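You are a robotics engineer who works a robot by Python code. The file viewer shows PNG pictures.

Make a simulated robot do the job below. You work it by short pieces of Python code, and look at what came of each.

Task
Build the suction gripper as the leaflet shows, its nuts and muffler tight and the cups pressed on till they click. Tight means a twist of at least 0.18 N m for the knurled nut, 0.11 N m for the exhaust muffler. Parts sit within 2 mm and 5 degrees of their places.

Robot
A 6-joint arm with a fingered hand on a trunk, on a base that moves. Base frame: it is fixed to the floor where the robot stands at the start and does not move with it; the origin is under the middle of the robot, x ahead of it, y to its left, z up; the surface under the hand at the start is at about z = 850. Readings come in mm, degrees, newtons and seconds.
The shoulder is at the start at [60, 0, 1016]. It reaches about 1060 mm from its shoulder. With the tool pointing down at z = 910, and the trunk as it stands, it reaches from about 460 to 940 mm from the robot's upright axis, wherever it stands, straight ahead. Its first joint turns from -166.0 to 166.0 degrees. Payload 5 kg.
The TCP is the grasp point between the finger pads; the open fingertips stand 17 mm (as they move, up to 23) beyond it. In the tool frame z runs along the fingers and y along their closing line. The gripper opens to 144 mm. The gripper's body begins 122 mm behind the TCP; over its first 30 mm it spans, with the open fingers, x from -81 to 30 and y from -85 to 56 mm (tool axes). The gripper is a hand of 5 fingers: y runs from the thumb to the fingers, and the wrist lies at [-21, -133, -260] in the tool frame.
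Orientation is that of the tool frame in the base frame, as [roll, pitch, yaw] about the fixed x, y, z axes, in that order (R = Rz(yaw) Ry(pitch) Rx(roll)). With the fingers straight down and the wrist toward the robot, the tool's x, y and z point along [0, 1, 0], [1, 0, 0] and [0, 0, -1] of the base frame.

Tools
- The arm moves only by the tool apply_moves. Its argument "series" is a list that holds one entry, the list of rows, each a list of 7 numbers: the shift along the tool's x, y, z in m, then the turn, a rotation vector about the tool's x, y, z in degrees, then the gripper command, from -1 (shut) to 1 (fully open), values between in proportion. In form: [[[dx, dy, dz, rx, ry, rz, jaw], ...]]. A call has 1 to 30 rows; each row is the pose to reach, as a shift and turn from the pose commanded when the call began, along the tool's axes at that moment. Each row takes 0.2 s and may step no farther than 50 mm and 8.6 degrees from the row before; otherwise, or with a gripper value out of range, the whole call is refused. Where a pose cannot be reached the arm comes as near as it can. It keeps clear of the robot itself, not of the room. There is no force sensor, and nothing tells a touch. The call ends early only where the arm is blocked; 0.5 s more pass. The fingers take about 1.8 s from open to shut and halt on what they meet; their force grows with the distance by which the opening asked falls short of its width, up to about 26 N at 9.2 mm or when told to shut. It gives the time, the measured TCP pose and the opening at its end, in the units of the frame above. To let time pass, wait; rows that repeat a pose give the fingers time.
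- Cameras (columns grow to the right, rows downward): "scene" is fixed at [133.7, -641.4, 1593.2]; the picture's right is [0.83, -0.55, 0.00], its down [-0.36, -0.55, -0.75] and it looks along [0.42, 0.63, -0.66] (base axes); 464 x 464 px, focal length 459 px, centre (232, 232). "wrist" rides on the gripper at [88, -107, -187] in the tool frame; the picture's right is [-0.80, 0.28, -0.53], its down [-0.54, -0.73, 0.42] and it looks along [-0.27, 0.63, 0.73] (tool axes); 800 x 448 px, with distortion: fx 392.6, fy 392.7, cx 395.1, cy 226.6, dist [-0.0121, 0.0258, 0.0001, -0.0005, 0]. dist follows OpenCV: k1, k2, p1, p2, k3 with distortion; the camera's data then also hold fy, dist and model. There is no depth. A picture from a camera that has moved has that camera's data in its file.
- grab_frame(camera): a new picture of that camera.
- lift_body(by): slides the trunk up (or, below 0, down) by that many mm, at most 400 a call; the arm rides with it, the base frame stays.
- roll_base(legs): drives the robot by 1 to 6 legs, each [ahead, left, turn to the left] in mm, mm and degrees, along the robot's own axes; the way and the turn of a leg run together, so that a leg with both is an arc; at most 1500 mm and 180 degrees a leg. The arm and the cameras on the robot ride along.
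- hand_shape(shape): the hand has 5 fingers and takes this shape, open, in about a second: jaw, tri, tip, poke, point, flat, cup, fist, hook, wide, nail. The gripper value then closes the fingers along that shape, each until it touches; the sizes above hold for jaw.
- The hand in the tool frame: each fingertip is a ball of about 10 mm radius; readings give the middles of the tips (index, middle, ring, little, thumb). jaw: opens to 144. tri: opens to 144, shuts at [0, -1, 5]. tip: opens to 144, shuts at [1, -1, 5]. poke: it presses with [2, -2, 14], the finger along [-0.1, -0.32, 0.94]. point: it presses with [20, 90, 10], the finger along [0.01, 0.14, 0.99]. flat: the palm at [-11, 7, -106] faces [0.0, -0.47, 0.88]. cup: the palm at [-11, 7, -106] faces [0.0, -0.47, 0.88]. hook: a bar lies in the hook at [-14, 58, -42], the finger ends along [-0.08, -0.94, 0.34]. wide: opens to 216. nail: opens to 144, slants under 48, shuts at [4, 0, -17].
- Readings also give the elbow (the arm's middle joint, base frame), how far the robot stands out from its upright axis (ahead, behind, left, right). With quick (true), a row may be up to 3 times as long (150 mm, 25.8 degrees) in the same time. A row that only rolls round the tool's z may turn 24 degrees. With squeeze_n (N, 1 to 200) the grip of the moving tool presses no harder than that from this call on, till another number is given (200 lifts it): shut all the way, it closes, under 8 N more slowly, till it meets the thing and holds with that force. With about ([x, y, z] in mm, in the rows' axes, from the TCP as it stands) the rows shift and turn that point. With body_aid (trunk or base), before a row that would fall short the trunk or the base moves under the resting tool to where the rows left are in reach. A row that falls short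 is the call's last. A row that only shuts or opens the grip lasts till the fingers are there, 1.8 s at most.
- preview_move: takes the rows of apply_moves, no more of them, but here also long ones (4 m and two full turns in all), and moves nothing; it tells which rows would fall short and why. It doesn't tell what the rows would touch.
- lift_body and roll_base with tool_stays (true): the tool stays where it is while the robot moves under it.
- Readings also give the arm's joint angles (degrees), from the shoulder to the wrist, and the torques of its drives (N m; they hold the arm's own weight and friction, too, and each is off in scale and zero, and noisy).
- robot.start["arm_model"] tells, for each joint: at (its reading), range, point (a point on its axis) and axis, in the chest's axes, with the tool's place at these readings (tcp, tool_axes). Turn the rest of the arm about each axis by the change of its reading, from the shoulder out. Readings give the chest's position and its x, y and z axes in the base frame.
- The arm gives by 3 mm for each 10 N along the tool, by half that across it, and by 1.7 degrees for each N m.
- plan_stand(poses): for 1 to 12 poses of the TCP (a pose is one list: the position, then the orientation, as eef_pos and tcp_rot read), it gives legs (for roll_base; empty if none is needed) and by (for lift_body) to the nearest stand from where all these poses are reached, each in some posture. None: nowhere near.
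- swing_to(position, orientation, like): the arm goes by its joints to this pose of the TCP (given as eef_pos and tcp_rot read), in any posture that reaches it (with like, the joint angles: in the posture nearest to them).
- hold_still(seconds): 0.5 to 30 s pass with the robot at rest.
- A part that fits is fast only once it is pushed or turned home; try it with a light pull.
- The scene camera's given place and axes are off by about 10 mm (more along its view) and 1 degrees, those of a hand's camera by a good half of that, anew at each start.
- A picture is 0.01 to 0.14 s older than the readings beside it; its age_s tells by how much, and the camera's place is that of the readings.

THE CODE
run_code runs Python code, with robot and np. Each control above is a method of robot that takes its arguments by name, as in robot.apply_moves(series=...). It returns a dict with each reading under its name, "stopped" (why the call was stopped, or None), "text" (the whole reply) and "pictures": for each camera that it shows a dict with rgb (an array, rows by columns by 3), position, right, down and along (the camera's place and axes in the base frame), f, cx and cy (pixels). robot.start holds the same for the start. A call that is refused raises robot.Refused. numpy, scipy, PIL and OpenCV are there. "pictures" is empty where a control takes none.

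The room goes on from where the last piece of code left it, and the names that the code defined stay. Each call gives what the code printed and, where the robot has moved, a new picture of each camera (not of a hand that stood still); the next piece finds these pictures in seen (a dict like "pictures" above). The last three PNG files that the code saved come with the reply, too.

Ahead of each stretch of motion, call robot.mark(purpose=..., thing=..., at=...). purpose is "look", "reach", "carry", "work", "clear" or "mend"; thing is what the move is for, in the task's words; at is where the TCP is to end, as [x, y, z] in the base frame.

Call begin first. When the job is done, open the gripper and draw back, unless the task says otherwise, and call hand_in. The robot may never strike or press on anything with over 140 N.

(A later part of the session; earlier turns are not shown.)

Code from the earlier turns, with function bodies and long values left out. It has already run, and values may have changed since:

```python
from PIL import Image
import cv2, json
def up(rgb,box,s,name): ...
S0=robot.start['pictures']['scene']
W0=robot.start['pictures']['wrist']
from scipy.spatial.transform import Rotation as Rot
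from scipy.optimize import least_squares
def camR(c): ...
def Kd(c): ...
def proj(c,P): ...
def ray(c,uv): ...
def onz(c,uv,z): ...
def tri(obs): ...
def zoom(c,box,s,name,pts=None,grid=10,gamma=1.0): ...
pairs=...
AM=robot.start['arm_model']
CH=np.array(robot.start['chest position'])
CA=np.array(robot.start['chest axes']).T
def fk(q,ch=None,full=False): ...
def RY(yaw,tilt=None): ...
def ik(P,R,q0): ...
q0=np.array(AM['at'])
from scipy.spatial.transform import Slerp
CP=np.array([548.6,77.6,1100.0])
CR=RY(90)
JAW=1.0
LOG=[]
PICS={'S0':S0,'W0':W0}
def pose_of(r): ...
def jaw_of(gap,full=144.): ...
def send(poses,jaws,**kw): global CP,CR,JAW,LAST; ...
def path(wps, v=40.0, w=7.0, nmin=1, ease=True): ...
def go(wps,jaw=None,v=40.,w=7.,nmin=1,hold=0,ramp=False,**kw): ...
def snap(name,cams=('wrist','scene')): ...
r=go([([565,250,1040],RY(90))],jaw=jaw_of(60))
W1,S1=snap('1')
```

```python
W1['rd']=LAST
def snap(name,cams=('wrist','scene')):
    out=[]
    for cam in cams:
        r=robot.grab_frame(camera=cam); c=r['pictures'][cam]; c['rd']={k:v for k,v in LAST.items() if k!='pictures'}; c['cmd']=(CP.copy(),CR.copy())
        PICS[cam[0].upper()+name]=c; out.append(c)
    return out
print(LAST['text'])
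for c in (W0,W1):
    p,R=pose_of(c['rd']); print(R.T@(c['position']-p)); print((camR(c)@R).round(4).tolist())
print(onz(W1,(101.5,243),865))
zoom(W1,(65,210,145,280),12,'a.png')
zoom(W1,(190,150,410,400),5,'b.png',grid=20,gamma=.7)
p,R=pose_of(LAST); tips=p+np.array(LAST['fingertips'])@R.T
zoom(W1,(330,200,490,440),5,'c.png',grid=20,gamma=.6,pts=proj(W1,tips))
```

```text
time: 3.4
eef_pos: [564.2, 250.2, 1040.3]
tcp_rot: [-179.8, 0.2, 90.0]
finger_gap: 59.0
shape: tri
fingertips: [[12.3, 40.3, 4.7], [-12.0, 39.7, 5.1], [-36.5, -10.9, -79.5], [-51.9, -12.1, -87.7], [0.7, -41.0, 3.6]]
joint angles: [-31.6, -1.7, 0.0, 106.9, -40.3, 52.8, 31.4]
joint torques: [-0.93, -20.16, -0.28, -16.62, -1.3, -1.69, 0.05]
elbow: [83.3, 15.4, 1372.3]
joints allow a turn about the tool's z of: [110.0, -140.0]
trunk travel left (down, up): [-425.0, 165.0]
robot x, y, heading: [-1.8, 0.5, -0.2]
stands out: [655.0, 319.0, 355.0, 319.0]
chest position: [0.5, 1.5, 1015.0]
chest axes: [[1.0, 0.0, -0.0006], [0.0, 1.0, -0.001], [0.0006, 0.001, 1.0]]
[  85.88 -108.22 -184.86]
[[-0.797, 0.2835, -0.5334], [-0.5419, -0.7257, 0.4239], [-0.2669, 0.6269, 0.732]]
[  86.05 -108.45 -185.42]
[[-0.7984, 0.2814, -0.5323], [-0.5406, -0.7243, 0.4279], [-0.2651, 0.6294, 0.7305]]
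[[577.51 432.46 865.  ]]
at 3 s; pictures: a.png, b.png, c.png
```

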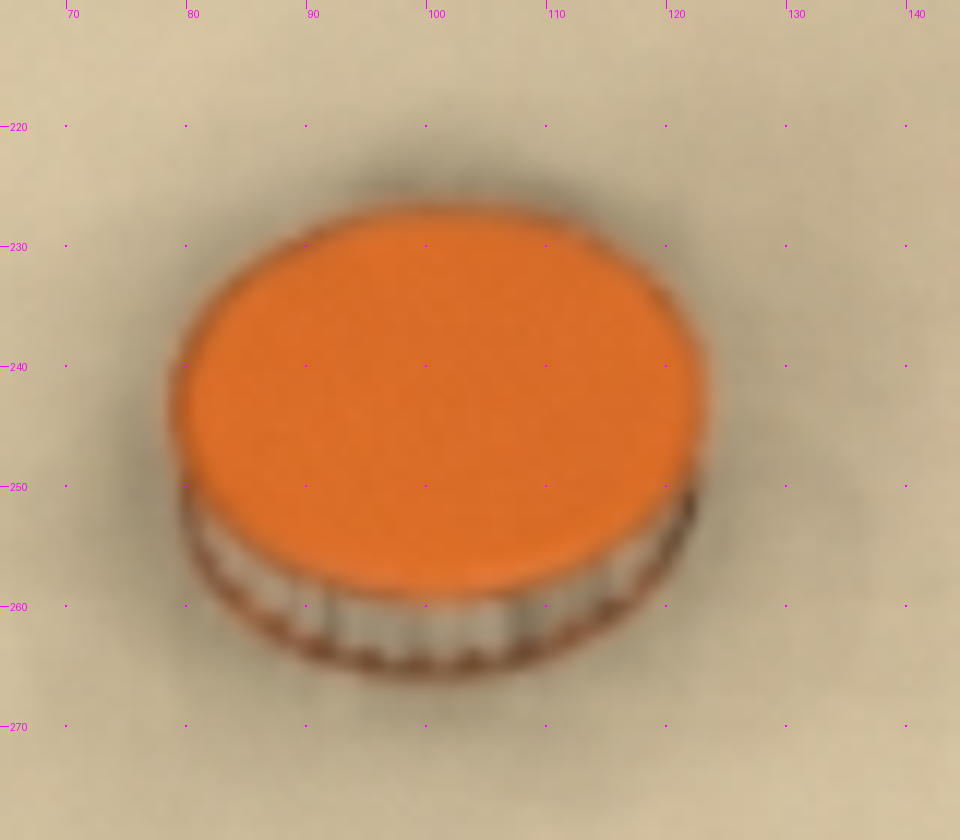

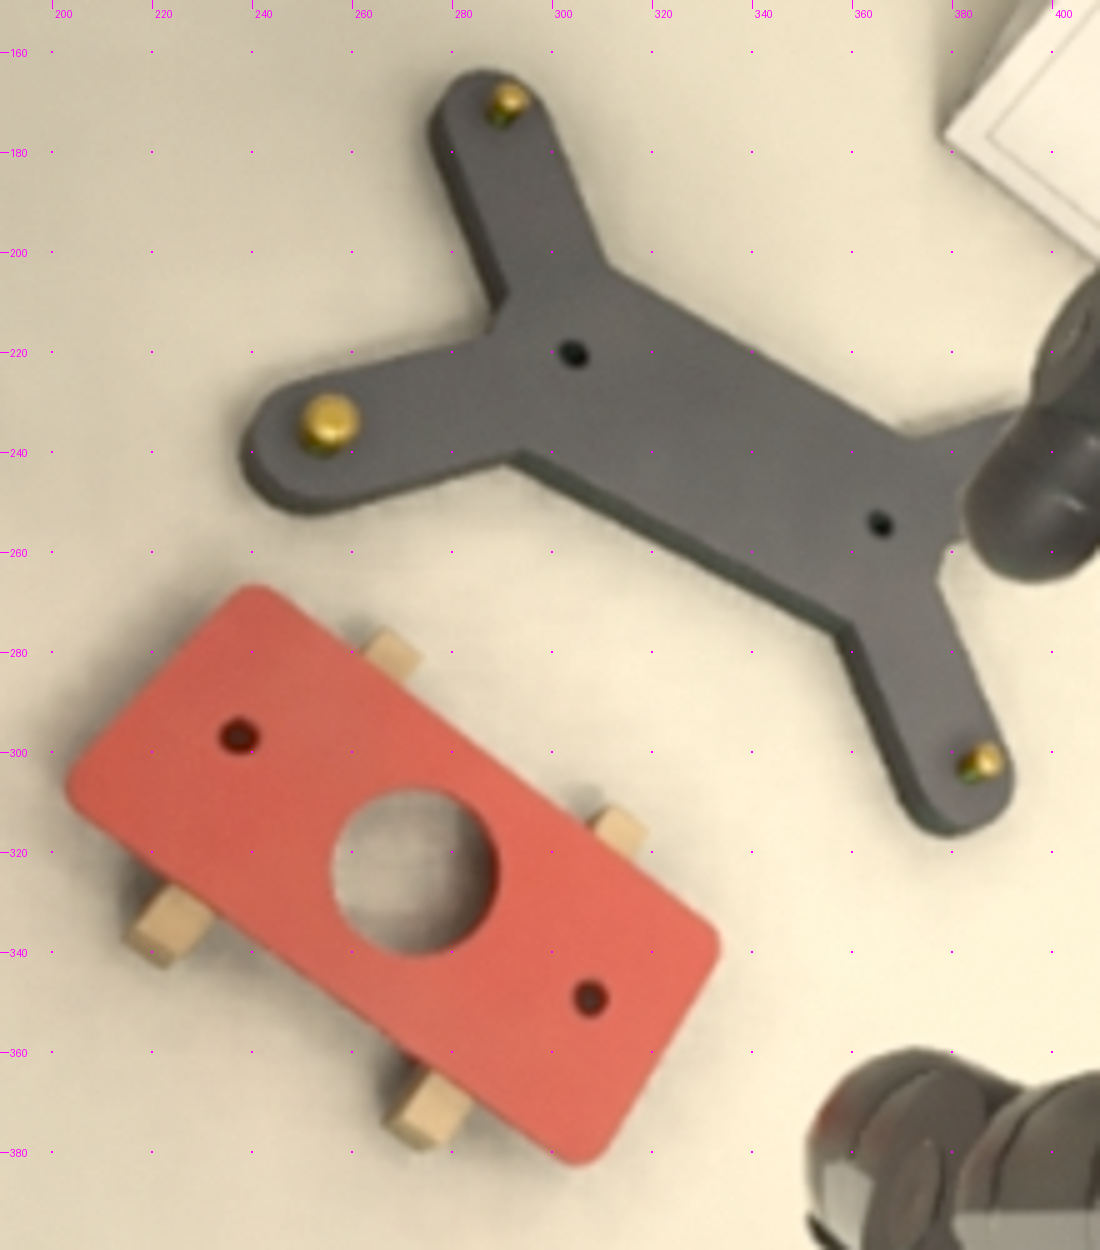

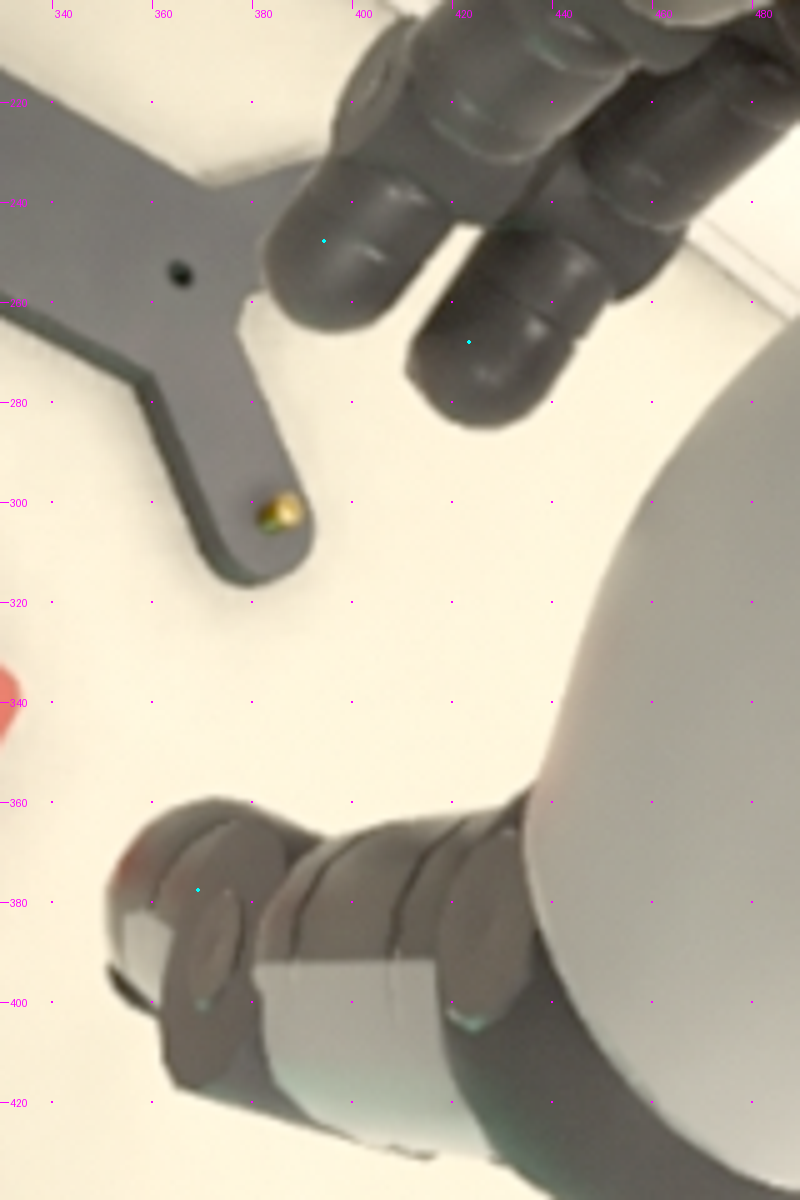

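```python
for c in (W0,W1): print(np.array([c['right'],c['down'],c['along']]).tolist())
MP=np.array([86,-108.3,-185.1]); MR=camR(W0)@RY(90)
def vcam(P,R):
    M=MR@R.T; c={k:W0[k] for k in('f','fy','cx','cy','dist')}; c.update(position=np.array(P)+R@MP,right=M[0],down=M[1],along=M[2]); return c
PT={'filt':[578,432,865],'gA':[583,312,862],'gB':[573,235,862],'pA':[700,300,860],'pB':[705,220,860],'nbA':[650,335,868],'nsA':[750,345,868],'hole':[620,-18,920]}
for P,yaw in [([578,430,960],60),([578,430,960],75),([578,430,960],90),([578,400,980],60),([578,430,900],60)]:
    c=vcam(P,RY(yaw)); print(P,yaw,{k:proj(c,v)[0].round(0).tolist() for k,v in PT.items()})
    print(ik(np.array(P,float),RY(yaw),LAST['joint angles']))
```

```text
[[0.2844, -0.796, 0.5343], [-0.7265, -0.5426, -0.4217], [0.6256, -0.2681, -0.7326]]
[[0.2833, -0.7966, 0.5341], [-0.7258, -0.5421, -0.4235], [0.6268, -0.2677, -0.7317]]
[578, 430, 960] 60 {'filt': [326.0, 341.0], 'gA': [444.0, 329.0], 'gB': [503.0, 336.0], 'pA': [429.0, 219.0], 'pB': [481.0, 223.0], 'nbA': [415.0, 258.0], 'nsA': [391.0, 168.0], 'hole': [657.0, 282.0]}
(array([-50.63,  30.57,   0.  ,  76.03, -63.28,  84.5 ,  68.45]), np.float64(4.797586892925911e-13))
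[578, 430, 960] 75 {'filt': [326.0, 340.0], 'gA': [449.0, 364.0], 'gB': [511.0, 390.0], 'pA': [456.0, 254.0], 'pB': [509.0, 271.0], 'nbA': [433.0, 286.0], 'nsA': [427.0, 197.0], 'hole': [699.0, 377.0]}
(array([-49.13,  25.24,   0.  ,  84.02, -58.24,  69.62,  62.1 ]), np.float64(2.2745536857966253e-10))
[578, 430, 960] 90 {'filt': [326.0, 340.0], 'gA': [446.0, 401.0], 'gB': [510.0, 449.0], 'pA': [476.0, 294.0], 'pB': [530.0, 326.0], 'nbA': [446.0, 317.0], 'nsA': [458.0, 232.0], 'hole': [742.0, 502.0]}
(array([-46.7 ,  21.13,   0.  ,  89.93, -51.09,  55.75,  51.72]), np.float64(4.115580702671432e-13))
[578, 400, 980] 60 {'filt': [278.0, 349.0], 'gA': [406.0, 335.0], 'gB': [469.0, 342.0], 'pA': [396.0, 224.0], 'pB': [451.0, 228.0], 'nbA': [378.0, 264.0], 'nsA': [357.0, 173.0], 'hole': [631.0, 286.0]}
(array([-48.8 ,  25.95,   0.  ,  80.12, -62.88,  83.62,  66.97]), np.float64(1.2123831149507656e-13))
[578, 430, 900] 60 {'filt': [364.0, 321.0], 'gA': [490.0, 312.0], 'gB': [551.0, 322.0], 'pA': [467.0, 192.0], 'pB': [520.0, 200.0], 'nbA': [456.0, 232.0], 'nsA': [425.0, 134.0], 'hole': [709.0, 266.0]}
(array([-50.63,  33.25,   0.  ,  80.5 , -62.56,  77.59,  75.89]), np.float64(2.2502694959994807e-13))
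at 3 s; pictures: none, as the robot has not moved
```

```python
r=go([([578,405,965],RY(62))],jaw=jaw_of(52))
W2,S2=snap('2'); print(LAST['text'])
p,R=pose_of(LAST); c=W2
print(R.T@(c['position']-p)); print((camR(c)@R).round(4).tolist()); print((camR(c)@CR).round(4).tolist(), CR.T@(c['position']-CP))
print(onz(W2,proj(W2,[578,432,865]),865),proj(W2,[578,432,865]))
zoom(W2,(240,150,480,400),5,'b.png',grid=20,gamma=.7)
```

```text
t 5.2 stop None pos [577.9 403.6 964.7] err [-0.1 -1.4 -0.3] roterr [ 0.04 -0.14 -0.1 ] gap 51.6
time: 5.2
eef_pos: [577.9, 403.6, 964.7]
tcp_rot: [179.9, -0.1, 61.9]
finger_gap: 51.6
shape: tri
fingertips: [[11.6, 36.2, 6.3], [-12.2, 35.5, 5.8], [-34.5, -10.5, -77.9], [-52.6, -11.6, -88.2], [0.2, -37.0, 3.9]]
joint angles: [-48.9, 25.9, 0.0, 82.3, -62.2, 80.1, 68.4]
joint torques: [0.05, -29.71, -0.05, -14.58, -2.17, -0.9, 0.07]
elbow: [181.2, 143.2, 1314.8]
joints allow a turn about the tool's z of: [60.0, -170.0]
trunk travel left (down, up): [-425.0, 165.0]
robot x, y, heading: [-1.8, 0.5, -0.2]
stands out: [656.0, 319.0, 559.0, 319.0]
chest position: [0.5, 1.5, 1015.7]
chest axes: [[1.0, 0.0, -0.0008], [0.0, 1.0, -0.0016], [0.0008, 0.0016, 1.0]]
[  87.6  -106.92 -187.73]
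[[-0.7948, 0.2837, -0.5364], [-0.5437, -0.7256, 0.4217], [-0.2696, 0.6268, 0.731]]
[[-0.7963, 0.2814, -0.5355], [-0.5417, -0.7258, 0.424], [-0.2694, 0.6277, 0.7304]] [  86.18 -106.53 -187.4 ]
[[578. 432. 865.]] [[288.14 346.78]]
at 5 s; pictures: scene, wrist, b.png
```

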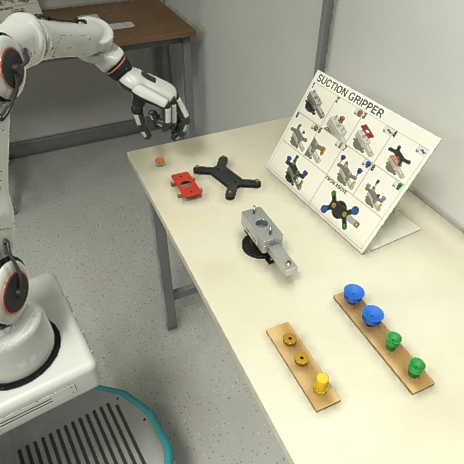

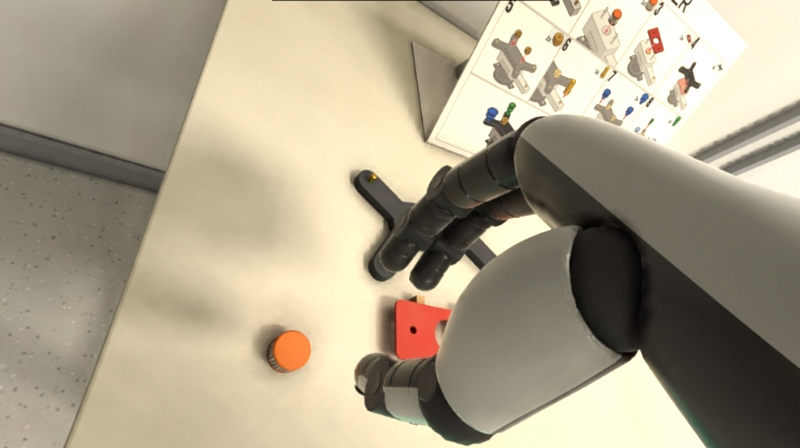

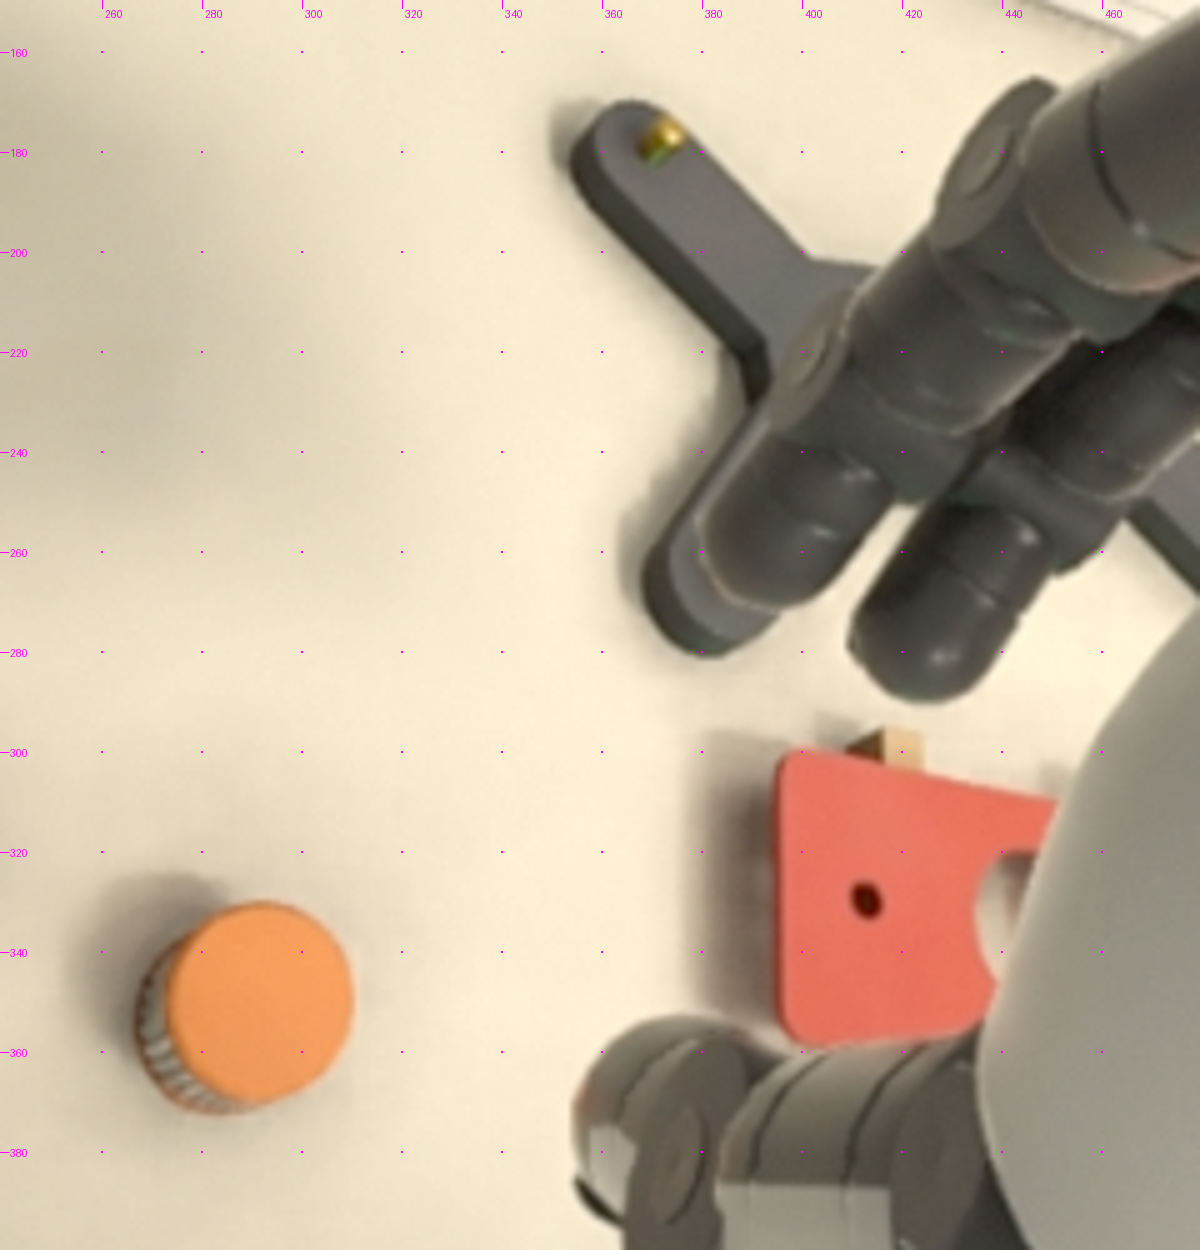

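```python
from scipy.ndimage import map_coordinates, gaussian_filter
def _img(c):
    if 'fl' not in c: c['fl']=np.stack([gaussian_filter(c['rgb'][...,k].astype(float),0.5) for k in range(3)],-1)
    return c['fl']
def edge_search(c,pts,nrm,w=3.,ch=None,minc=6):
    # sub-pixel strongest edge along each normal; ch: rgb weights (signed, outward) or None
    im=_img(c); s=np.arange(-w,w+1e-6,0.1); out=[]
    for p,n in zip(pts,nrm):
        xy=p+s[:,None]*n
        if xy[:,0].min()<1 or xy[:,1].min()<1 or xy[:,0].max()>im.shape[1]-2 or xy[:,1].max()>im.shape[0]-2: out.append([np.nan]*2); continue
        def val(xy): return np.stack([map_coordinates(im[...,k],[xy[:,1],xy[:,0]],order=1) for k in range(3)],-1)
        t=np.array([-n[1],n[0]])
        g=sum(val(xy+.7*n+a*t)-val(xy-.7*n+a*t) for a in(-.5,0,.5))/3
        m=np.linalg.norm(g,axis=1) if ch is None else g@np.array(ch,float)
        i=int(np.argmax(m))
        if i==0 or i==len(s)-1 or m[i]<minc: out.append([np.nan]*2); continue
        a=i
        while a>0 and m[a-1]>.6*m[i]: a-=1
        b=i
        while b<len(s)-1 and m[b+1]>.6*m[i]: b+=1
        ww=m[a:b+1]-.6*m[i]; out.append(p+n*(s[a:b+1]@ww/ww.sum()))
    return np.array(out)
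def circ3(P,r,ang): return np.array(P,float)+r*np.c_[np.cos(ang),np.sin(ang),0*ang]
def fit_circ(c,e,z,r=None):
    X=onz(c,e,z)[:,:2]; m=X.mean(0)
    A=np.c_[2*X-2*m,np.ones(len(X))]; s=np.linalg.lstsq(A,((X-m)**2).sum(1),rcond=None)[0]; c0=m+s[:2]; r0=np.sqrt(s[2]+s[:2]@s[:2])
    if r is None:
        o=least_squares(lambda p:np.linalg.norm(X-p[:2],axis=1)-p[2],[*c0,r0],loss='soft_l1',f_scale=.15); return np.r_[o.x[:2],z],o.x[2],o.fun
    o=least_squares(lambda p:np.linalg.norm(X-p,axis=1)-r,c0,loss='soft_l1',f_scale=.15); return np.r_[o.x,z],r,o.fun
def circle_edges(c,uv,z,r,w=3.,ch=None,arc=None,n=48,it=3,fixr=False,minc=6):
    # uv: rough pixel of the centre; arc: list of (from,to) image angles in degrees (0=right, 90=down) to keep
    P=onz(c,uv,z)[0]; ang=np.linspace(0,2*np.pi,n,endpoint=False)
    for k in range(it):
        p=proj(c,circ3(P,r,ang)); t=proj(c,circ3(P,r,ang+.01))-p; nr=np.c_[t[:,1],-t[:,0]]; nr/=np.linalg.norm(nr,axis=1)[:,None]
        d=p-proj(c,P); nr*=np.sign((nr*d).sum(1))[:,None]
        keep=np.ones(n,bool)
        if arc:
            a=np.degrees(np.arctan2(d[:,1],d[:,0])); keep=np.any([((a-a0)%360)<=((a1-a0)%360) for a0,a1 in arc],0)
        e=edge_search(c,p[keep],nr[keep],w if k==0 else min(w,2.),ch,minc); e=e[~np.isnan(e[:,0])]
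        P,r,res=fit_circ(c,e,z,r if fixr else None)
    ok=np.abs(res)<max(3*1.48*np.median(np.abs(res)),.15)
    return e[ok],P,r,res[ok].std()
OBS={}  # (pic,feat)->('c',edges) or ('p',uv)
def addc(pic,feat,uv,z,r,**kw):
    e,P,rr,sd=circle_edges(PICS[pic],uv,z,r,**kw); OBS[pic,feat]=('c',e); print(pic,feat,P,round(rr,2),'n',len(e),'sd',round(sd,2),'uv',proj(PICS[pic],P)[0]); return e
def addp(pic,feat,uv,sig=.4): OBS[pic,feat]=('p',np.array(uv,float),sig)
RED=(-1,.5,.5); INV=(1,-.5,-.5); LUM=(.33,.33,.33)
e1=addc('W1','filt',(101.3,243),865,14,ch=(-.7,0,.7),arc=[(150,30)])
e2=addc('W2','filt',(291.5,350),865,14,ch=(-.7,0,.7),arc=[(240,80)])
addc('W0','gA',(57.3,206.7),862,3.8,w=2,ch=(1,0,0)); addc('W0','gB',(135.5,261.8),862,3.8,w=2,ch=(1,0,0)); addc('W0','gC',(97,235.3),862,16,ch=INV)
addc('W1','gA',(237.5,296.8),862,3.8,w=2,ch=(1,0,0)); addc('W1','gB',(307.6,349.2),862,3.8,w=2,ch=(1,0,0)); addc('W1','gC',(272.5,324),862,16,ch=INV)
addc('W2','gA',(412.8,329.6),862,3.8,w=2,ch=(1,0,0))
addc('W0','pA',(157,147.5),860,3.5,w=2,ch=LUM); addc('W0','pB',(226,185.2),860,3.5,w=2,ch=LUM)
addc('W1','pA',(304.3,220.3),860,3.5,w=2,ch=LUM); addc('W1','pB',(365.6,254.4),860,3.5,w=2,ch=LUM)
addc('W0','hole',(395,336),920,15,ch=LUM)
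zoom(W1,(65,210,145,280),10,'a.png',pts=e1); zoom(W2,(255,315,325,385),10,'b.png',pts=e2)
zoom(W1,(500,390,620,448),10,'c.png')
```

```text
W1 filt [577.77 432.39 865.  ] 13.94 n 34 sd 0.08 uv [101.84 242.8 ]
W2 filt [576.04 428.86 865.  ] 13.86 n 27 sd 0.06 uv [292.39 349.43]
W0 gA [592.96 323.32 862.  ] 3.46 n 45 sd 0.03 uv [ 57.37 206.72]
W0 gB [581.37 242.89 862.  ] 3.42 n 48 sd 0.08 uv [135.39 261.9 ]
W0 gC [586.95 282.93 862.  ] 15.44 n 48 sd 0.08 uv [ 97.5  235.18]
W1 gA [592.7  321.03 862.  ] 3.33 n 48 sd 0.07 uv [237.4  296.87]
W1 gB [581.04 240.89 862.  ] 3.31 n 48 sd 0.06 uv [307.6  349.21]
W1 gC [586.65 281.15 862.  ] 15.41 n 48 sd 0.06 uv [272.89 323.67]
W2 gA [590.85 315.66 862.  ] 3.23 n 48 sd 0.07 uv [412.85 329.62]
W0 pA [703.36 305.62 860.  ] 3.3 n 48 sd 0.05 uv [157.05 147.61]
W0 pB [709.39 225.35 860.  ] 3.2 n 48 sd 0.05 uv [225.92 185.2 ]
W1 pA [703.32 304.65 860.  ] 3.3 n 48 sd 0.03 uv [304.29 220.38]
W1 pB [709.2  224.55 860.  ] 3.15 n 48 sd 0.03 uv [365.62 254.42]
W0 hole [622.93 -15.81 920.  ] 14.37 n 48 sd 0.1 uv [394.99 335.85]
at 5 s; pictures: a.png, b.png, c.png
```

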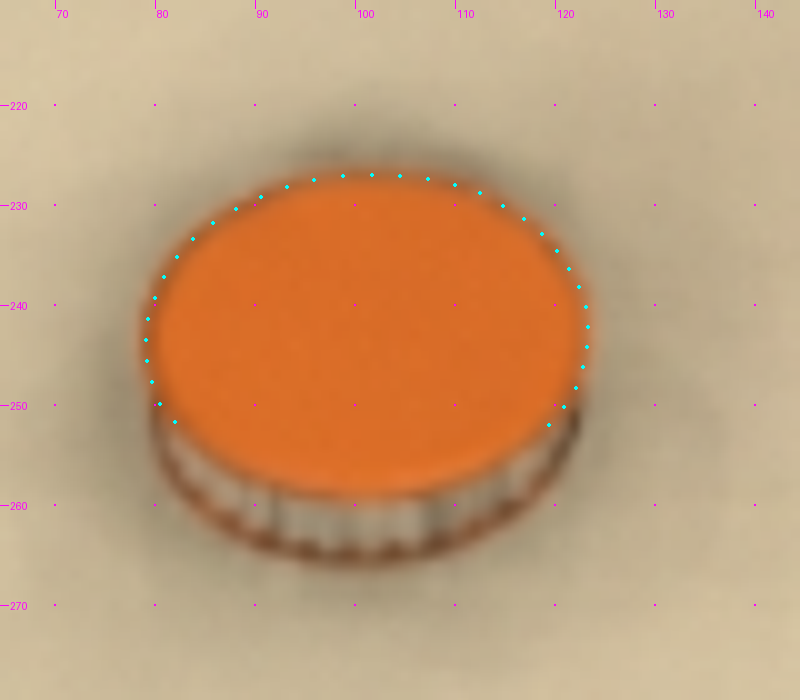

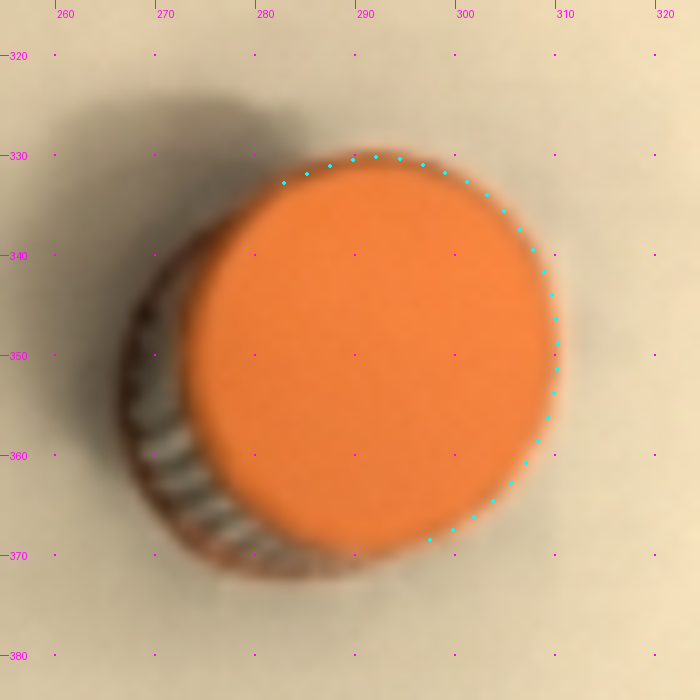

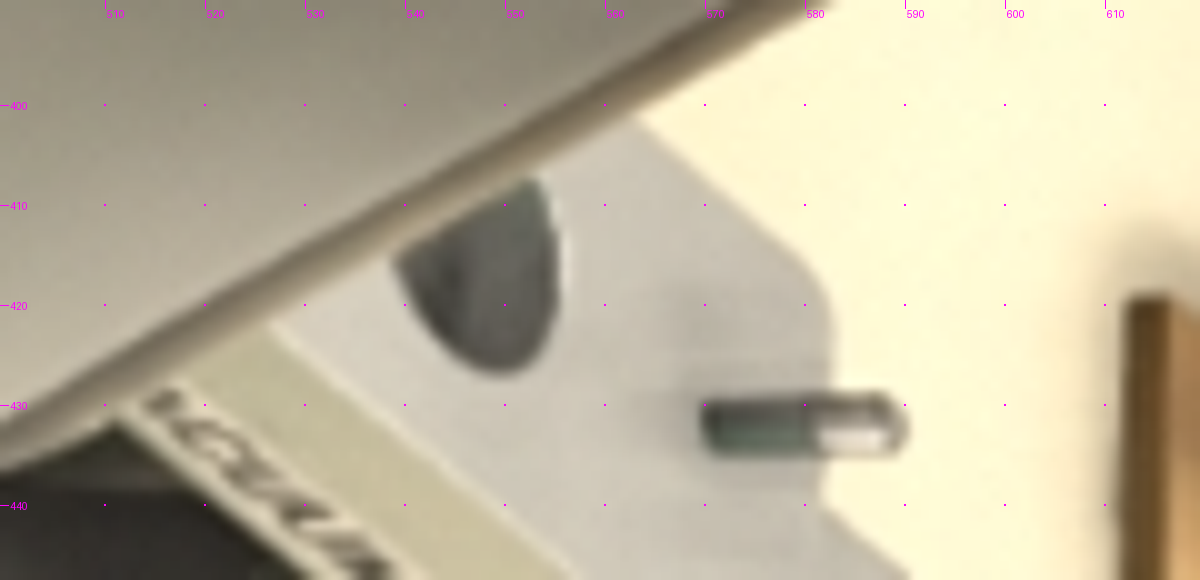

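```python
# leaflet plane from corners
A,_=tri([(W0,(257.5,118)),(W1,(378.3,176.5)),(W2,(426,142))]); print('BL',A,_)
B,_=tri([(S0,(318,70)),(W1,(548,-15))]); print('TL~',B,_)
Cc,_=tri([(S0,(441,138)),(W2,(747,46))]); print('TR',Cc,_)
D=onz(S0,(363,254),855)[0]; print('BR',D)
ex=np.array([-0.052,-0.9986,0]); 
v=Cc-A; v-= (v@ex)*ex; print(v,np.degrees(np.arctan2(v[2],v[0]))); ey=v/np.linalg.norm(v)
def rect(c,s=2.):
    u,w=np.meshgrid(np.arange(-10,440,1/s),np.arange(320,-10,-1/s))
    P=A+u[...,None]*ex+w[...,None]*ey; uv=proj(c,P.reshape(-1,3)).reshape(*u.shape,2).astype(np.float32)
    return cv2.remap(c['rgb'],uv[...,0],uv[...,1],cv2.INTER_CUBIC),uv
RS={k:rect(PICS[k]) for k in('W0','W1','W2','S0')}
Image.fromarray(np.vstack([np.hstack([RS['W0'][0],RS['W1'][0]]),np.hstack([RS['W2'][0],RS['S0'][0]])])).save('a.png')
```

```text
BL [827.23 250.09 857.82] [array([-0.4,  0.1]), array([0.1, 0.5]), array([ 0. , -0.8])]
TL~ [ 984.53  229.34 1113.45] [array([-0.3,  2. ]), array([ 2.8, -5. ])]
TR [ 952.26 -182.02 1117.54] [array([-0.5,  1.4]), array([ 1.6, -2. ])]
BR [ 812.64 -168.19  855.  ]
[147.13  -7.7  259.72] 60.46935243777582
at 5 s; pictures: a.png
```

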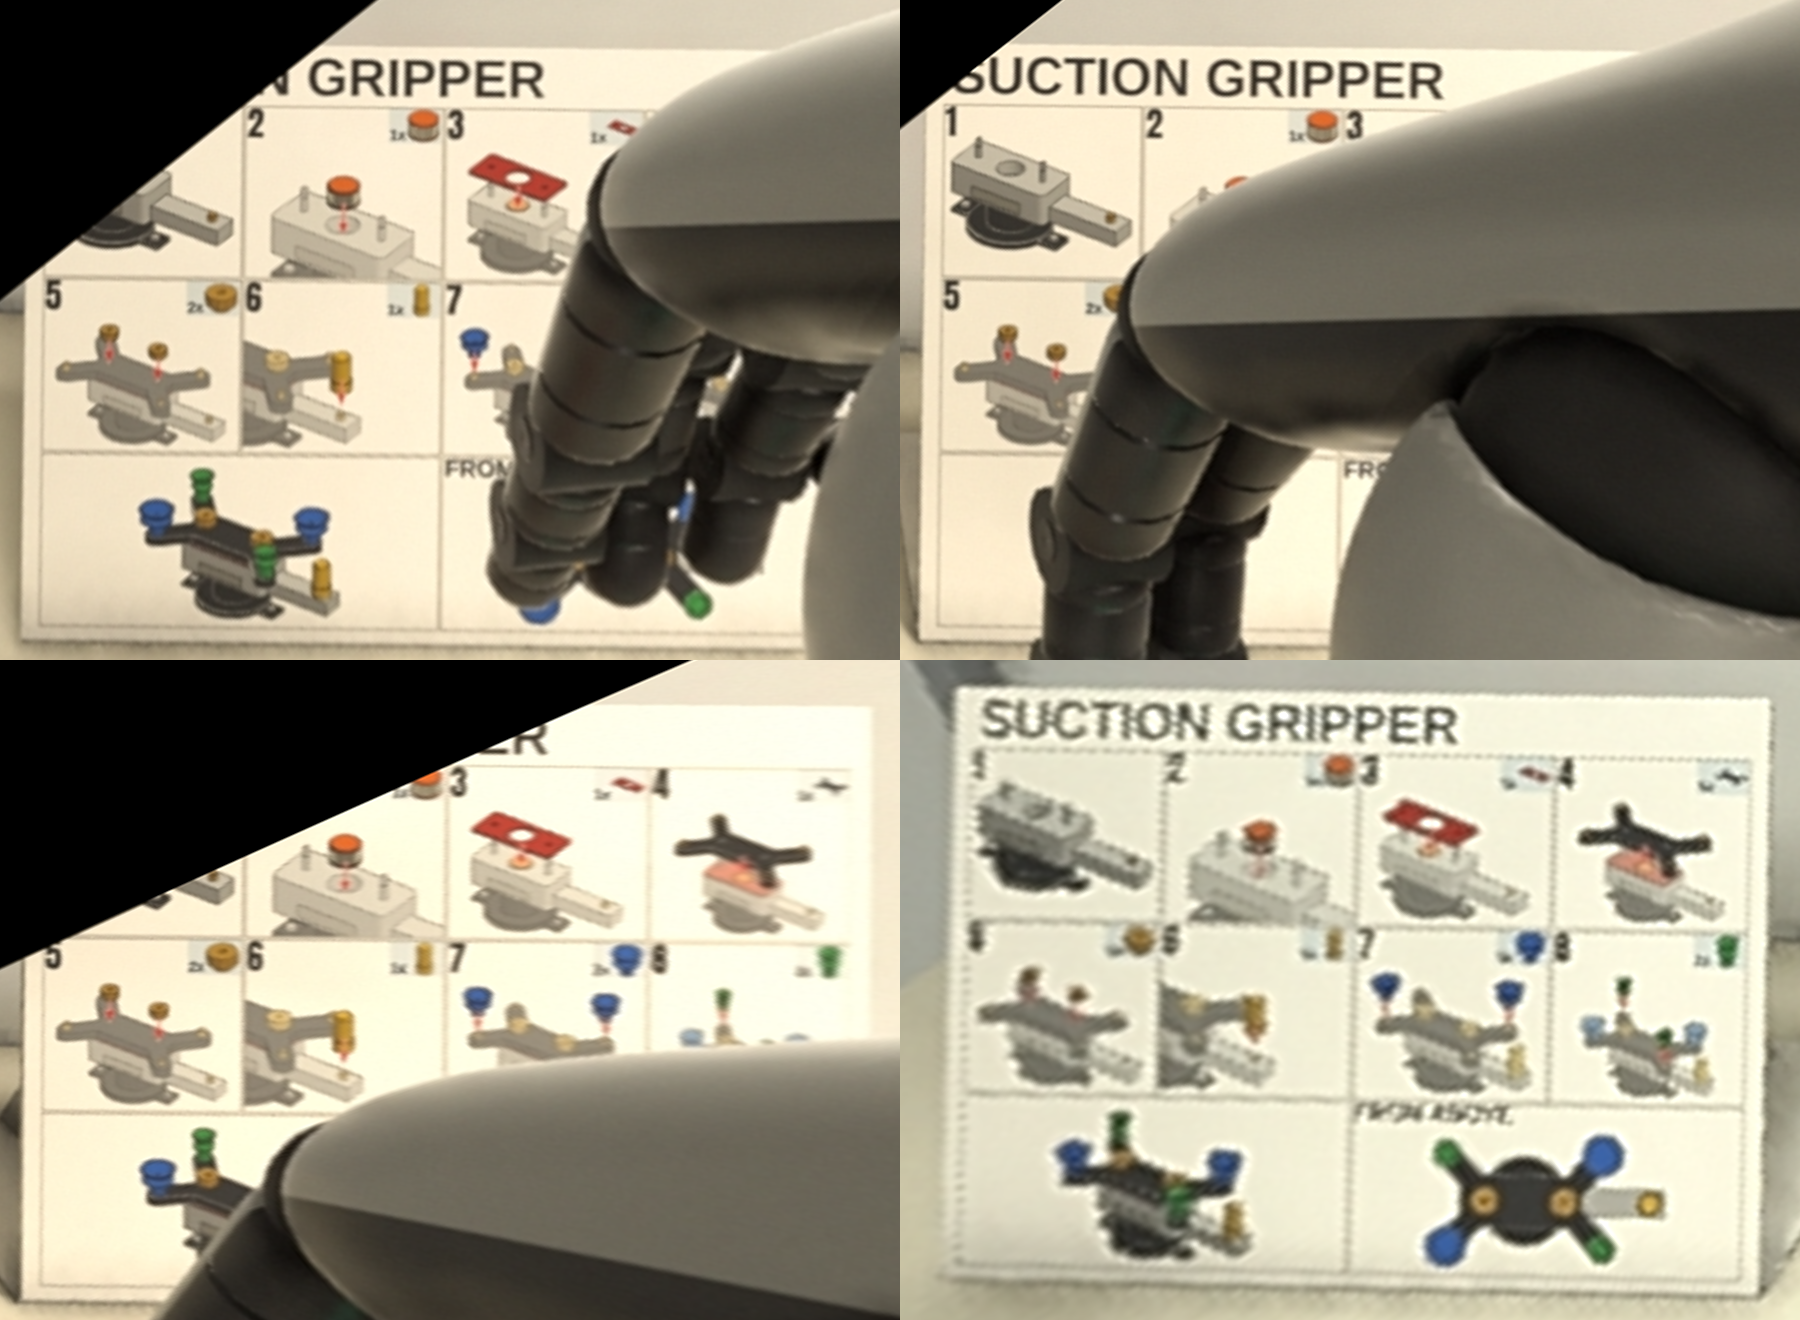

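```python
LF={'L_S':('W1',(75,78)),'L_ON':('W1',(255,78)),'L_G':('W0',(330,78)),'L_ER':('W0',(515,80)),'L_2':('W0',(256,124)),'L_1':('W1',(55,124)),'L_f':('W0',(420,127)),'L_3':('W0',(455,125)),
'L_5':('W0',(54,296)),'L_n':('W0',(220,298)),'L_6':('W0',(255,298)),'L_m':('W0',(420,300)),'L_7':('W0',(455,300)),'L_ff':('W0',(344,192)),'L_g':('W0',(517,178)),'L_n1':('W0',(109,340)),'L_n2':('W0',(158,358)),
'L_mm':('W0',(342,374)),'L_b':('W0',(474,345)),'L_gc':('W0',(202,486)),'L_bc':('W0',(156,517)),'L_bc2':('W0',(312,524)),'L_mf':('W0',(322,580)),'L_e':('W0',(213,220)),'L_4':('W2',(740,190)),'L_b2':('W2',(605,350)),'L_b3':('W2',(627,300)),'L_g3':('W2',(830,302))}
def gray(a): return cv2.GaussianBlur(cv2.cvtColor(a,cv2.COLOR_RGB2GRAY).astype(np.float32),(0,0),1.5)
def leaf_match(k,hw=20,sw=14,thr=.9,off=(0,0)):
    if k not in RS: RS[k]=rect(PICS[k])
    G=gray(RS[k][0]); n=0
    for f,(ref,(x,y)) in LF.items():
        T=gray(RS[ref][0])[y-hw:y+hw+1,x-hw:x+hw+1]
        if k==ref: addp(k,f,RS[k][1][y,x],.25); continue
        x0=max(0,x+off[0]-hw-sw);y0=max(0,y+off[1]-hw-sw); Wn=G[y0:y+off[1]+hw+sw+1,x0:x+off[0]+hw+sw+1]
        if min(Wn.shape)<2*hw+3: continue
        m=cv2.matchTemplate(Wn,T,cv2.TM_CCOEFF_NORMED); j,i=np.unravel_index(m.argmax(),m.shape)
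        if m[j,i]<thr or i in(0,m.shape[1]-1) or j in(0,m.shape[0]-1): continue
        di=.5*(m[j,i-1]-m[j,i+1])/(m[j,i-1]-2*m[j,i]+m[j,i+1]); dj=.5*(m[j-1,i]-m[j+1,i])/(m[j-1,i]-2*m[j,i]+m[j+1,i])
        X=x0+i+di+hw;Y=y0+j+dj+hw
        uv=[map_coordinates(RS[k][1][...,a].astype(float),[[Y],[X]],order=1)[0] for a in(0,1)]
        addp(k,f,uv,.25 if k[0]=='W' else .4); n+=1
    print(k,'leaflet matches',n)
for k in('W0','W1','W2'): leaf_match(k)
leaf_match('S0',sw=36,thr=.85,off=(15,-10))
for f,uv in [('gA',(180.5,175.9)),('gB',(190.7,191.2)),('pA',(217.5,168.6)),('pB',(234.4,181.2))]: addp('S0',f,uv,.4)
addc('S0','hole',(261.3,223),925,14.5,w=2,ch=LUM,arc=[(140,40)]); addc('S0','gC',(185.8,183.6),875,15.4,w=2,ch=INV,arc=[(0,180)]); addp('S0','filt',(159,159.5),.5)
addc('W1','hole',(547,414),920,14.4,w=3,ch=LUM,arc=[(330,150)],fixr=True)
for pic,f,uv in [('W0','nbA',(90.8,151.0)),('W0','nsA',(147.3,98.0)),('W0','nbB',(273.7,171.5)),('W0','nsB',(240.4,228.0)),('W1','nbA',(256,233)),('W1','nsA',(292,169.3)),('W1','nsB',(386.8,301.3)),('W2','nsA',(373.2,176)),
   ('S0','nbA',(196.8,165.8)),('S0','nsA',(222.7,156.0)),('S0','nbB',(256.4,180.2)),('S0','nsB',(229.4,191.4))]: addp(pic,f,uv,.6)
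W0['cmd']=(np.array([548.6,77.6,1100.0]),RY(90))
TIPOBS=[('W1',0,(396.7,251.7)),('W1',1,(426.7,270.7)),('W2',0,(394.3,256.5)),('W2',1,(424.8,275.5))]
```

```text
W0 leaflet matches 0
W1 leaflet matches 8
W2 leaflet matches 12
S0 leaflet matches 26
S0 hole [630.49 -13.55 925.  ] 13.56 n 37 sd 0.48 uv [261.38 223.08]
S0 gC [595.95 280.72 875.  ] 13.9 n 24 sd 0.3 uv [185.85 183.64]
W1 hole [622.27 -13.19 920.  ] 14.4 n 24 sd 0.3 uv [546.24 411.7 ]
at 5 s; pictures: none, as the robot has not moved
```

```python
from scipy.sparse import lil_matrix
MG_P=np.array([87.6,-107.2,-186.8]); 
def orth(M): u,s,vt=np.linalg.svd(M); return u@vt
def mount_given():
    ws=[c for k,c in PICS.items() if k[0]=='W']
    R=orth(sum(camR(c)@pose_of(c['rd'])[1] for c in ws)); p=np.array([pose_of(c['rd'])[1].T@(c['position']-pose_of(c['rd'])[0]) for c in ws])
    return p.mean(0),R,p.std(0)
FE={}; POSE={}; CAL={'m':np.zeros(6),'s':np.zeros(6)}; PRI={}
def rv(v): return Rot.from_rotvec(np.radians(v)).as_matrix()
def mkcam(base,pos,M):
    c={k:base[k] for k in('f','fy','cx','cy','dist','rgb') if k in base}; c.update(position=pos,right=M[0],down=M[1],along=M[2]); return c
def tool_prior(c):
    p1,R1=pose_of(c['rd']); R2=camR(c).T@MG_R; p2=c['position']-R2@MG_P
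    return (p1+p2)/2,orth(R1+R2)
def wcam(P,R,m=None,base=None):
    m=CAL['m'] if m is None else m
    return mkcam(W0 if base is None else base,P+R@(MG_P+m[:3]),(rv(m[3:])@MG_R.T).T@R.T)
def scam(s=None,base=None):
    s=CAL['s'] if s is None else s
    return mkcam(S0 if base is None else base,S0['position']+s[:3],(rv(s[3:])@camR(S0).T).T)
def toolpose(k,d=None):
    c=PICS[k]
    if 'tp' not in c: c['tp']=tool_prior(c)
    d=POSE.get(k,np.zeros(6)) if d is None else d
    return c['tp'][0]+d[:3],rv(d[3:])@c['tp'][1]
def cam(k):
    return scam(base=PICS[k]) if k[0]=='S' else wcam(*toolpose(k),base=PICS[k])
def undist(c,uv):
    K,d=Kd(c); return cv2.undistortPoints(np.array(uv,float).reshape(-1,1,2),K,d).reshape(-1,2)
def BA(verbose=True,fixcal=False,only=None,tipsig=1.2):
    obs={k:v for k,v in OBS.items() if only is None or k[0] in only}
    feats=sorted({f for _,f in obs}); cnt={f:sum(1 for _,g in obs if g==f) for f in feats}
    feats=[f for f in feats if cnt[f]>=2 or f in PRI]; obs={k:v for k,v in obs.items() if k[1] in feats}
    pics=sorted({p for p,_ in obs if p[0]=='W'}|{t[0] for t in TIPOBS})
    for f in feats:
        if f not in FE:
            o=[(cam(p),(v[1].mean(0) if v[0]=='c' else v[1])) for (p,g),v in obs.items() if g==f]
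            P=tri(o)[0] if len(o)>1 else onz(o[0][0],o[0][1],PRI[f]['z'][0])[0]
            rr=[fit_circ(cam(p),v[1],P[2]) for (p,g),v in obs.items() if g==f and v[0]=='c']
            FE[f]=np.r_[rr[0][0],rr[0][1]] if rr else np.r_[P,0]
    pi={p:12+6*i for i,p in enumerate(pics)}; fi={f:12+6*len(pics)+4*i for i,f in enumerate(feats)}
    x0=np.r_[CAL['m'],CAL['s'],np.concatenate([POSE.get(p,np.zeros(6)) for p in pics]),np.concatenate([FE[f] for f in feats])]
    U={k:np.c_[undist(PICS[k[0]],v[1]),np.ones(len(np.atleast_2d(v[1])))] for k,v in obs.items()}
    def blocks(x):
        cs={}
        for p in pics:
            P,R=toolpose(p,x[pi[p]:pi[p]+6]); cs[p]=(P+R@(MG_P+x[:3]),(rv(x[3:6])@MG_R.T).T@R.T)
        sc=(S0['position']+x[6:9],(rv(x[9:12])@SR0.T).T)
        out=[('mount',x[:6]/[3.5,3.5,3.5,.4,.4,.4],list(range(6))),('scene',x[6:12]/[10,10,10,1,1,1],list(range(6,12)))]
        for p in pics: out.append((p,x[pi[p]:pi[p]+6]/[.55,.55,.55,.09,.09,.09],list(range(pi[p],pi[p]+6))))
        for (p,f),v in obs.items():
            pos,M=sc if p[0]=='S' else cs[p]; F=x[fi[f]:fi[f]+4]; fo=PICS[p]['f']
            ix=(list(range(6,12)) if p[0]=='S' else list(range(6))+list(range(pi[p],pi[p]+6)))+list(range(fi[f],fi[f]+4))
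            X=M@(F[:3]-pos)
            if v[0]=='p': out.append(((p,f),(X[:2]/X[2]-U[p,f][0,:2])*fo/v[2],ix))
            else:
                d=U[p,f]@M; Q=pos+d*((F[2]-pos[2])/d[:,2])[:,None]
                e=(np.linalg.norm(Q[:,:2]-F[:2],axis=1)-F[3])*fo/X[2]
                sg=v[2] if len(v)>2 else .2
                em=e.mean(); out.append(((p,f),np.r_[(e-em)/(sg*np.sqrt(len(e)/2.5)),em/.25],ix))
        for f in feats:
            F=x[fi[f]:fi[f]+4]; r=[F[3]/100.]
            for key,j in(('x',0),('y',1),('z',2),('r',3)):
                if key in PRI.get(f,{}): r.append((F[j]-PRI[f][key][0])/PRI[f][key][1])
            out.append((f,np.array(r),list(range(fi[f],fi[f]+4))))
        for a,b,dz,sg in SAMEZ:
            if a in fi and b in fi: out.append(((a,b),np.array([(x[fi[a]+2]-x[fi[b]+2]-dz)/sg]),[fi[a]+2,fi[b]+2]))
        for p,i,uv in TIPOBS:
            X=(rv(x[3:6])@MG_R.T).T@(np.array(PICS[p]['rd']['fingertips'][i])-MG_P-x[:3])
            out.append(((p,'tip%d'%i),(X[:2]/X[2]-undist(W0,uv)[0])*W0['f']/tipsig,list(range(6))))
        return out
    b=blocks(x0); n=sum(len(r) for _,r,_ in b); Sp=lil_matrix((n,len(x0)),dtype=int); i=0
    for _,r,ix in b:
        for j in ix: Sp[i:i+len(r),j]=1
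        i+=len(r)
    from scipy.optimize._numdiff import approx_derivative, group_columns
    Sp=Sp.tocsr(); gr=group_columns(Sp); fun=lambda x:np.concatenate([r for _,r,_ in blocks(x)])
    x=x0.copy()
    for it in range(12):
        r=fun(x); J=approx_derivative(fun,x,method='2-point',abs_step=1e-4,sparsity=(Sp,gr),f0=r).toarray()
        w=1/np.sqrt(1+(r/2)**2); H=J.T@(J*w[:,None]); dx=-np.linalg.solve(H+1e-9*np.eye(len(x)),J.T@(w*r)); x+=dx
        if np.abs(dx).max()<.01: break
    sd=np.sqrt(np.diag(np.linalg.inv(H+1e-9*np.eye(len(x)))))
    CAL['m']=x[:6];CAL['s']=x[6:12]
    for p in pics: POSE[p]=x[pi[p]:pi[p]+6]
    for f in feats: FE[f]=x[fi[f]:fi[f]+4]
    print('mount',x[:6],'sd',sd[:6]); print('scene',x[6:12],'sd',sd[6:12],'chi2',round((r**2).sum(),1))
    if verbose:
        for p in pics: print(p,POSE[p])
        for f in feats:
            if not f.startswith('L_'): print(f,FE[f],'sd',sd[fi[f]:fi[f]+3])
    print('big',[(k,round(float(np.linalg.norm(r)),1)) for k,r,_ in blocks(x) if np.linalg.norm(r)>3])
SR0=camR(S0); _,MG_R,_=mount_given(); print(mount_given())
SAMEZ=[('gA','gB',0,.2),('gA','gC',0,.2),('pA','pB',0,.2),('nbA','nbB',0,.3),('nsA','nsB',0,.3)]
BA()
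```

```text
(array([  86.51, -107.86, -186.01]), array([[-0.8 ,  0.28, -0.53],
       [-0.54, -0.73,  0.42],
       [-0.27,  0.63,  0.73]]), array([0.77, 0.67, 1.24]))
mount [ 2.57 -0.64  0.92  0.08 -0.34 -0.16] sd [1.22 1.67 1.96 0.21 0.16 0.17]
scene [ -1.77 -11.97  -5.24  -0.08  -0.42   1.1 ] sd [3.97 3.8  4.39 0.19 0.25 0.2 ] chi2 34.5
W0 [-0.19  0.23  0.07 -0.01 -0.03 -0.01]
W1 [ 0.13 -0.17  0.01 -0.01 -0.   -0.  ]
W2 [ 0.06 -0.03 -0.06  0.01  0.04  0.02]
filt [575.31 432.16 867.83  13.72] sd [1.1  1.43 1.82]
gA [589.71 322.29 867.5    3.28] sd [1.14 1.27 1.66]
gB [578.65 243.2  867.53   3.31] sd [1.25 1.21 1.67]
gC [584.03 282.76 867.43  15.15] sd [1.19 1.23 1.67]
hole [623.43 -14.57 919.87  14.19] sd [1.62 1.16 1.78]
nbA [651.95 340.49 870.68   0.  ] sd [1.32 1.32 2.18]
nbB [756.22 192.71 870.66   0.  ] sd [1.85 1.29 2.19]
nsA [742.96 347.7  871.01   0.  ] sd [1.21 1.25 1.95]
nsB [664.28 185.15 870.99   0.  ] sd [1.41 1.21 1.96]
pA [700.13 306.11 862.95   3.27] sd [1.15 1.18 1.86]
pB [706.6  226.65 862.96   3.15] sd [1.26 1.12 1.86]
big []
at 5 s; pictures: none, as the robot has not moved
```

```python
ang=np.linspace(0,2*np.pi,40,endpoint=False)
F=FE['filt']
for k,box,nm in(('W1',(65,210,145,280),'a.png'),('W2',(255,315,325,385),'b.png')):
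    c=cam(k); pts=np.vstack([proj(c,circ3(F[:3]-[0,0,h],F[3],ang)) for h in(0,14,18)])
    zoom(c,box,12,nm,pts=pts,gamma=.7)
c=cam('S0'); zoom(c,(148,150,170,172),36,'c.png',pts=np.vstack([proj(c,circ3(F[:3]-[0,0,h],F[3],ang)) for h in(0,14,18)]))
```

```text
at 5 s; pictures: a.png, b.png, c.png
```

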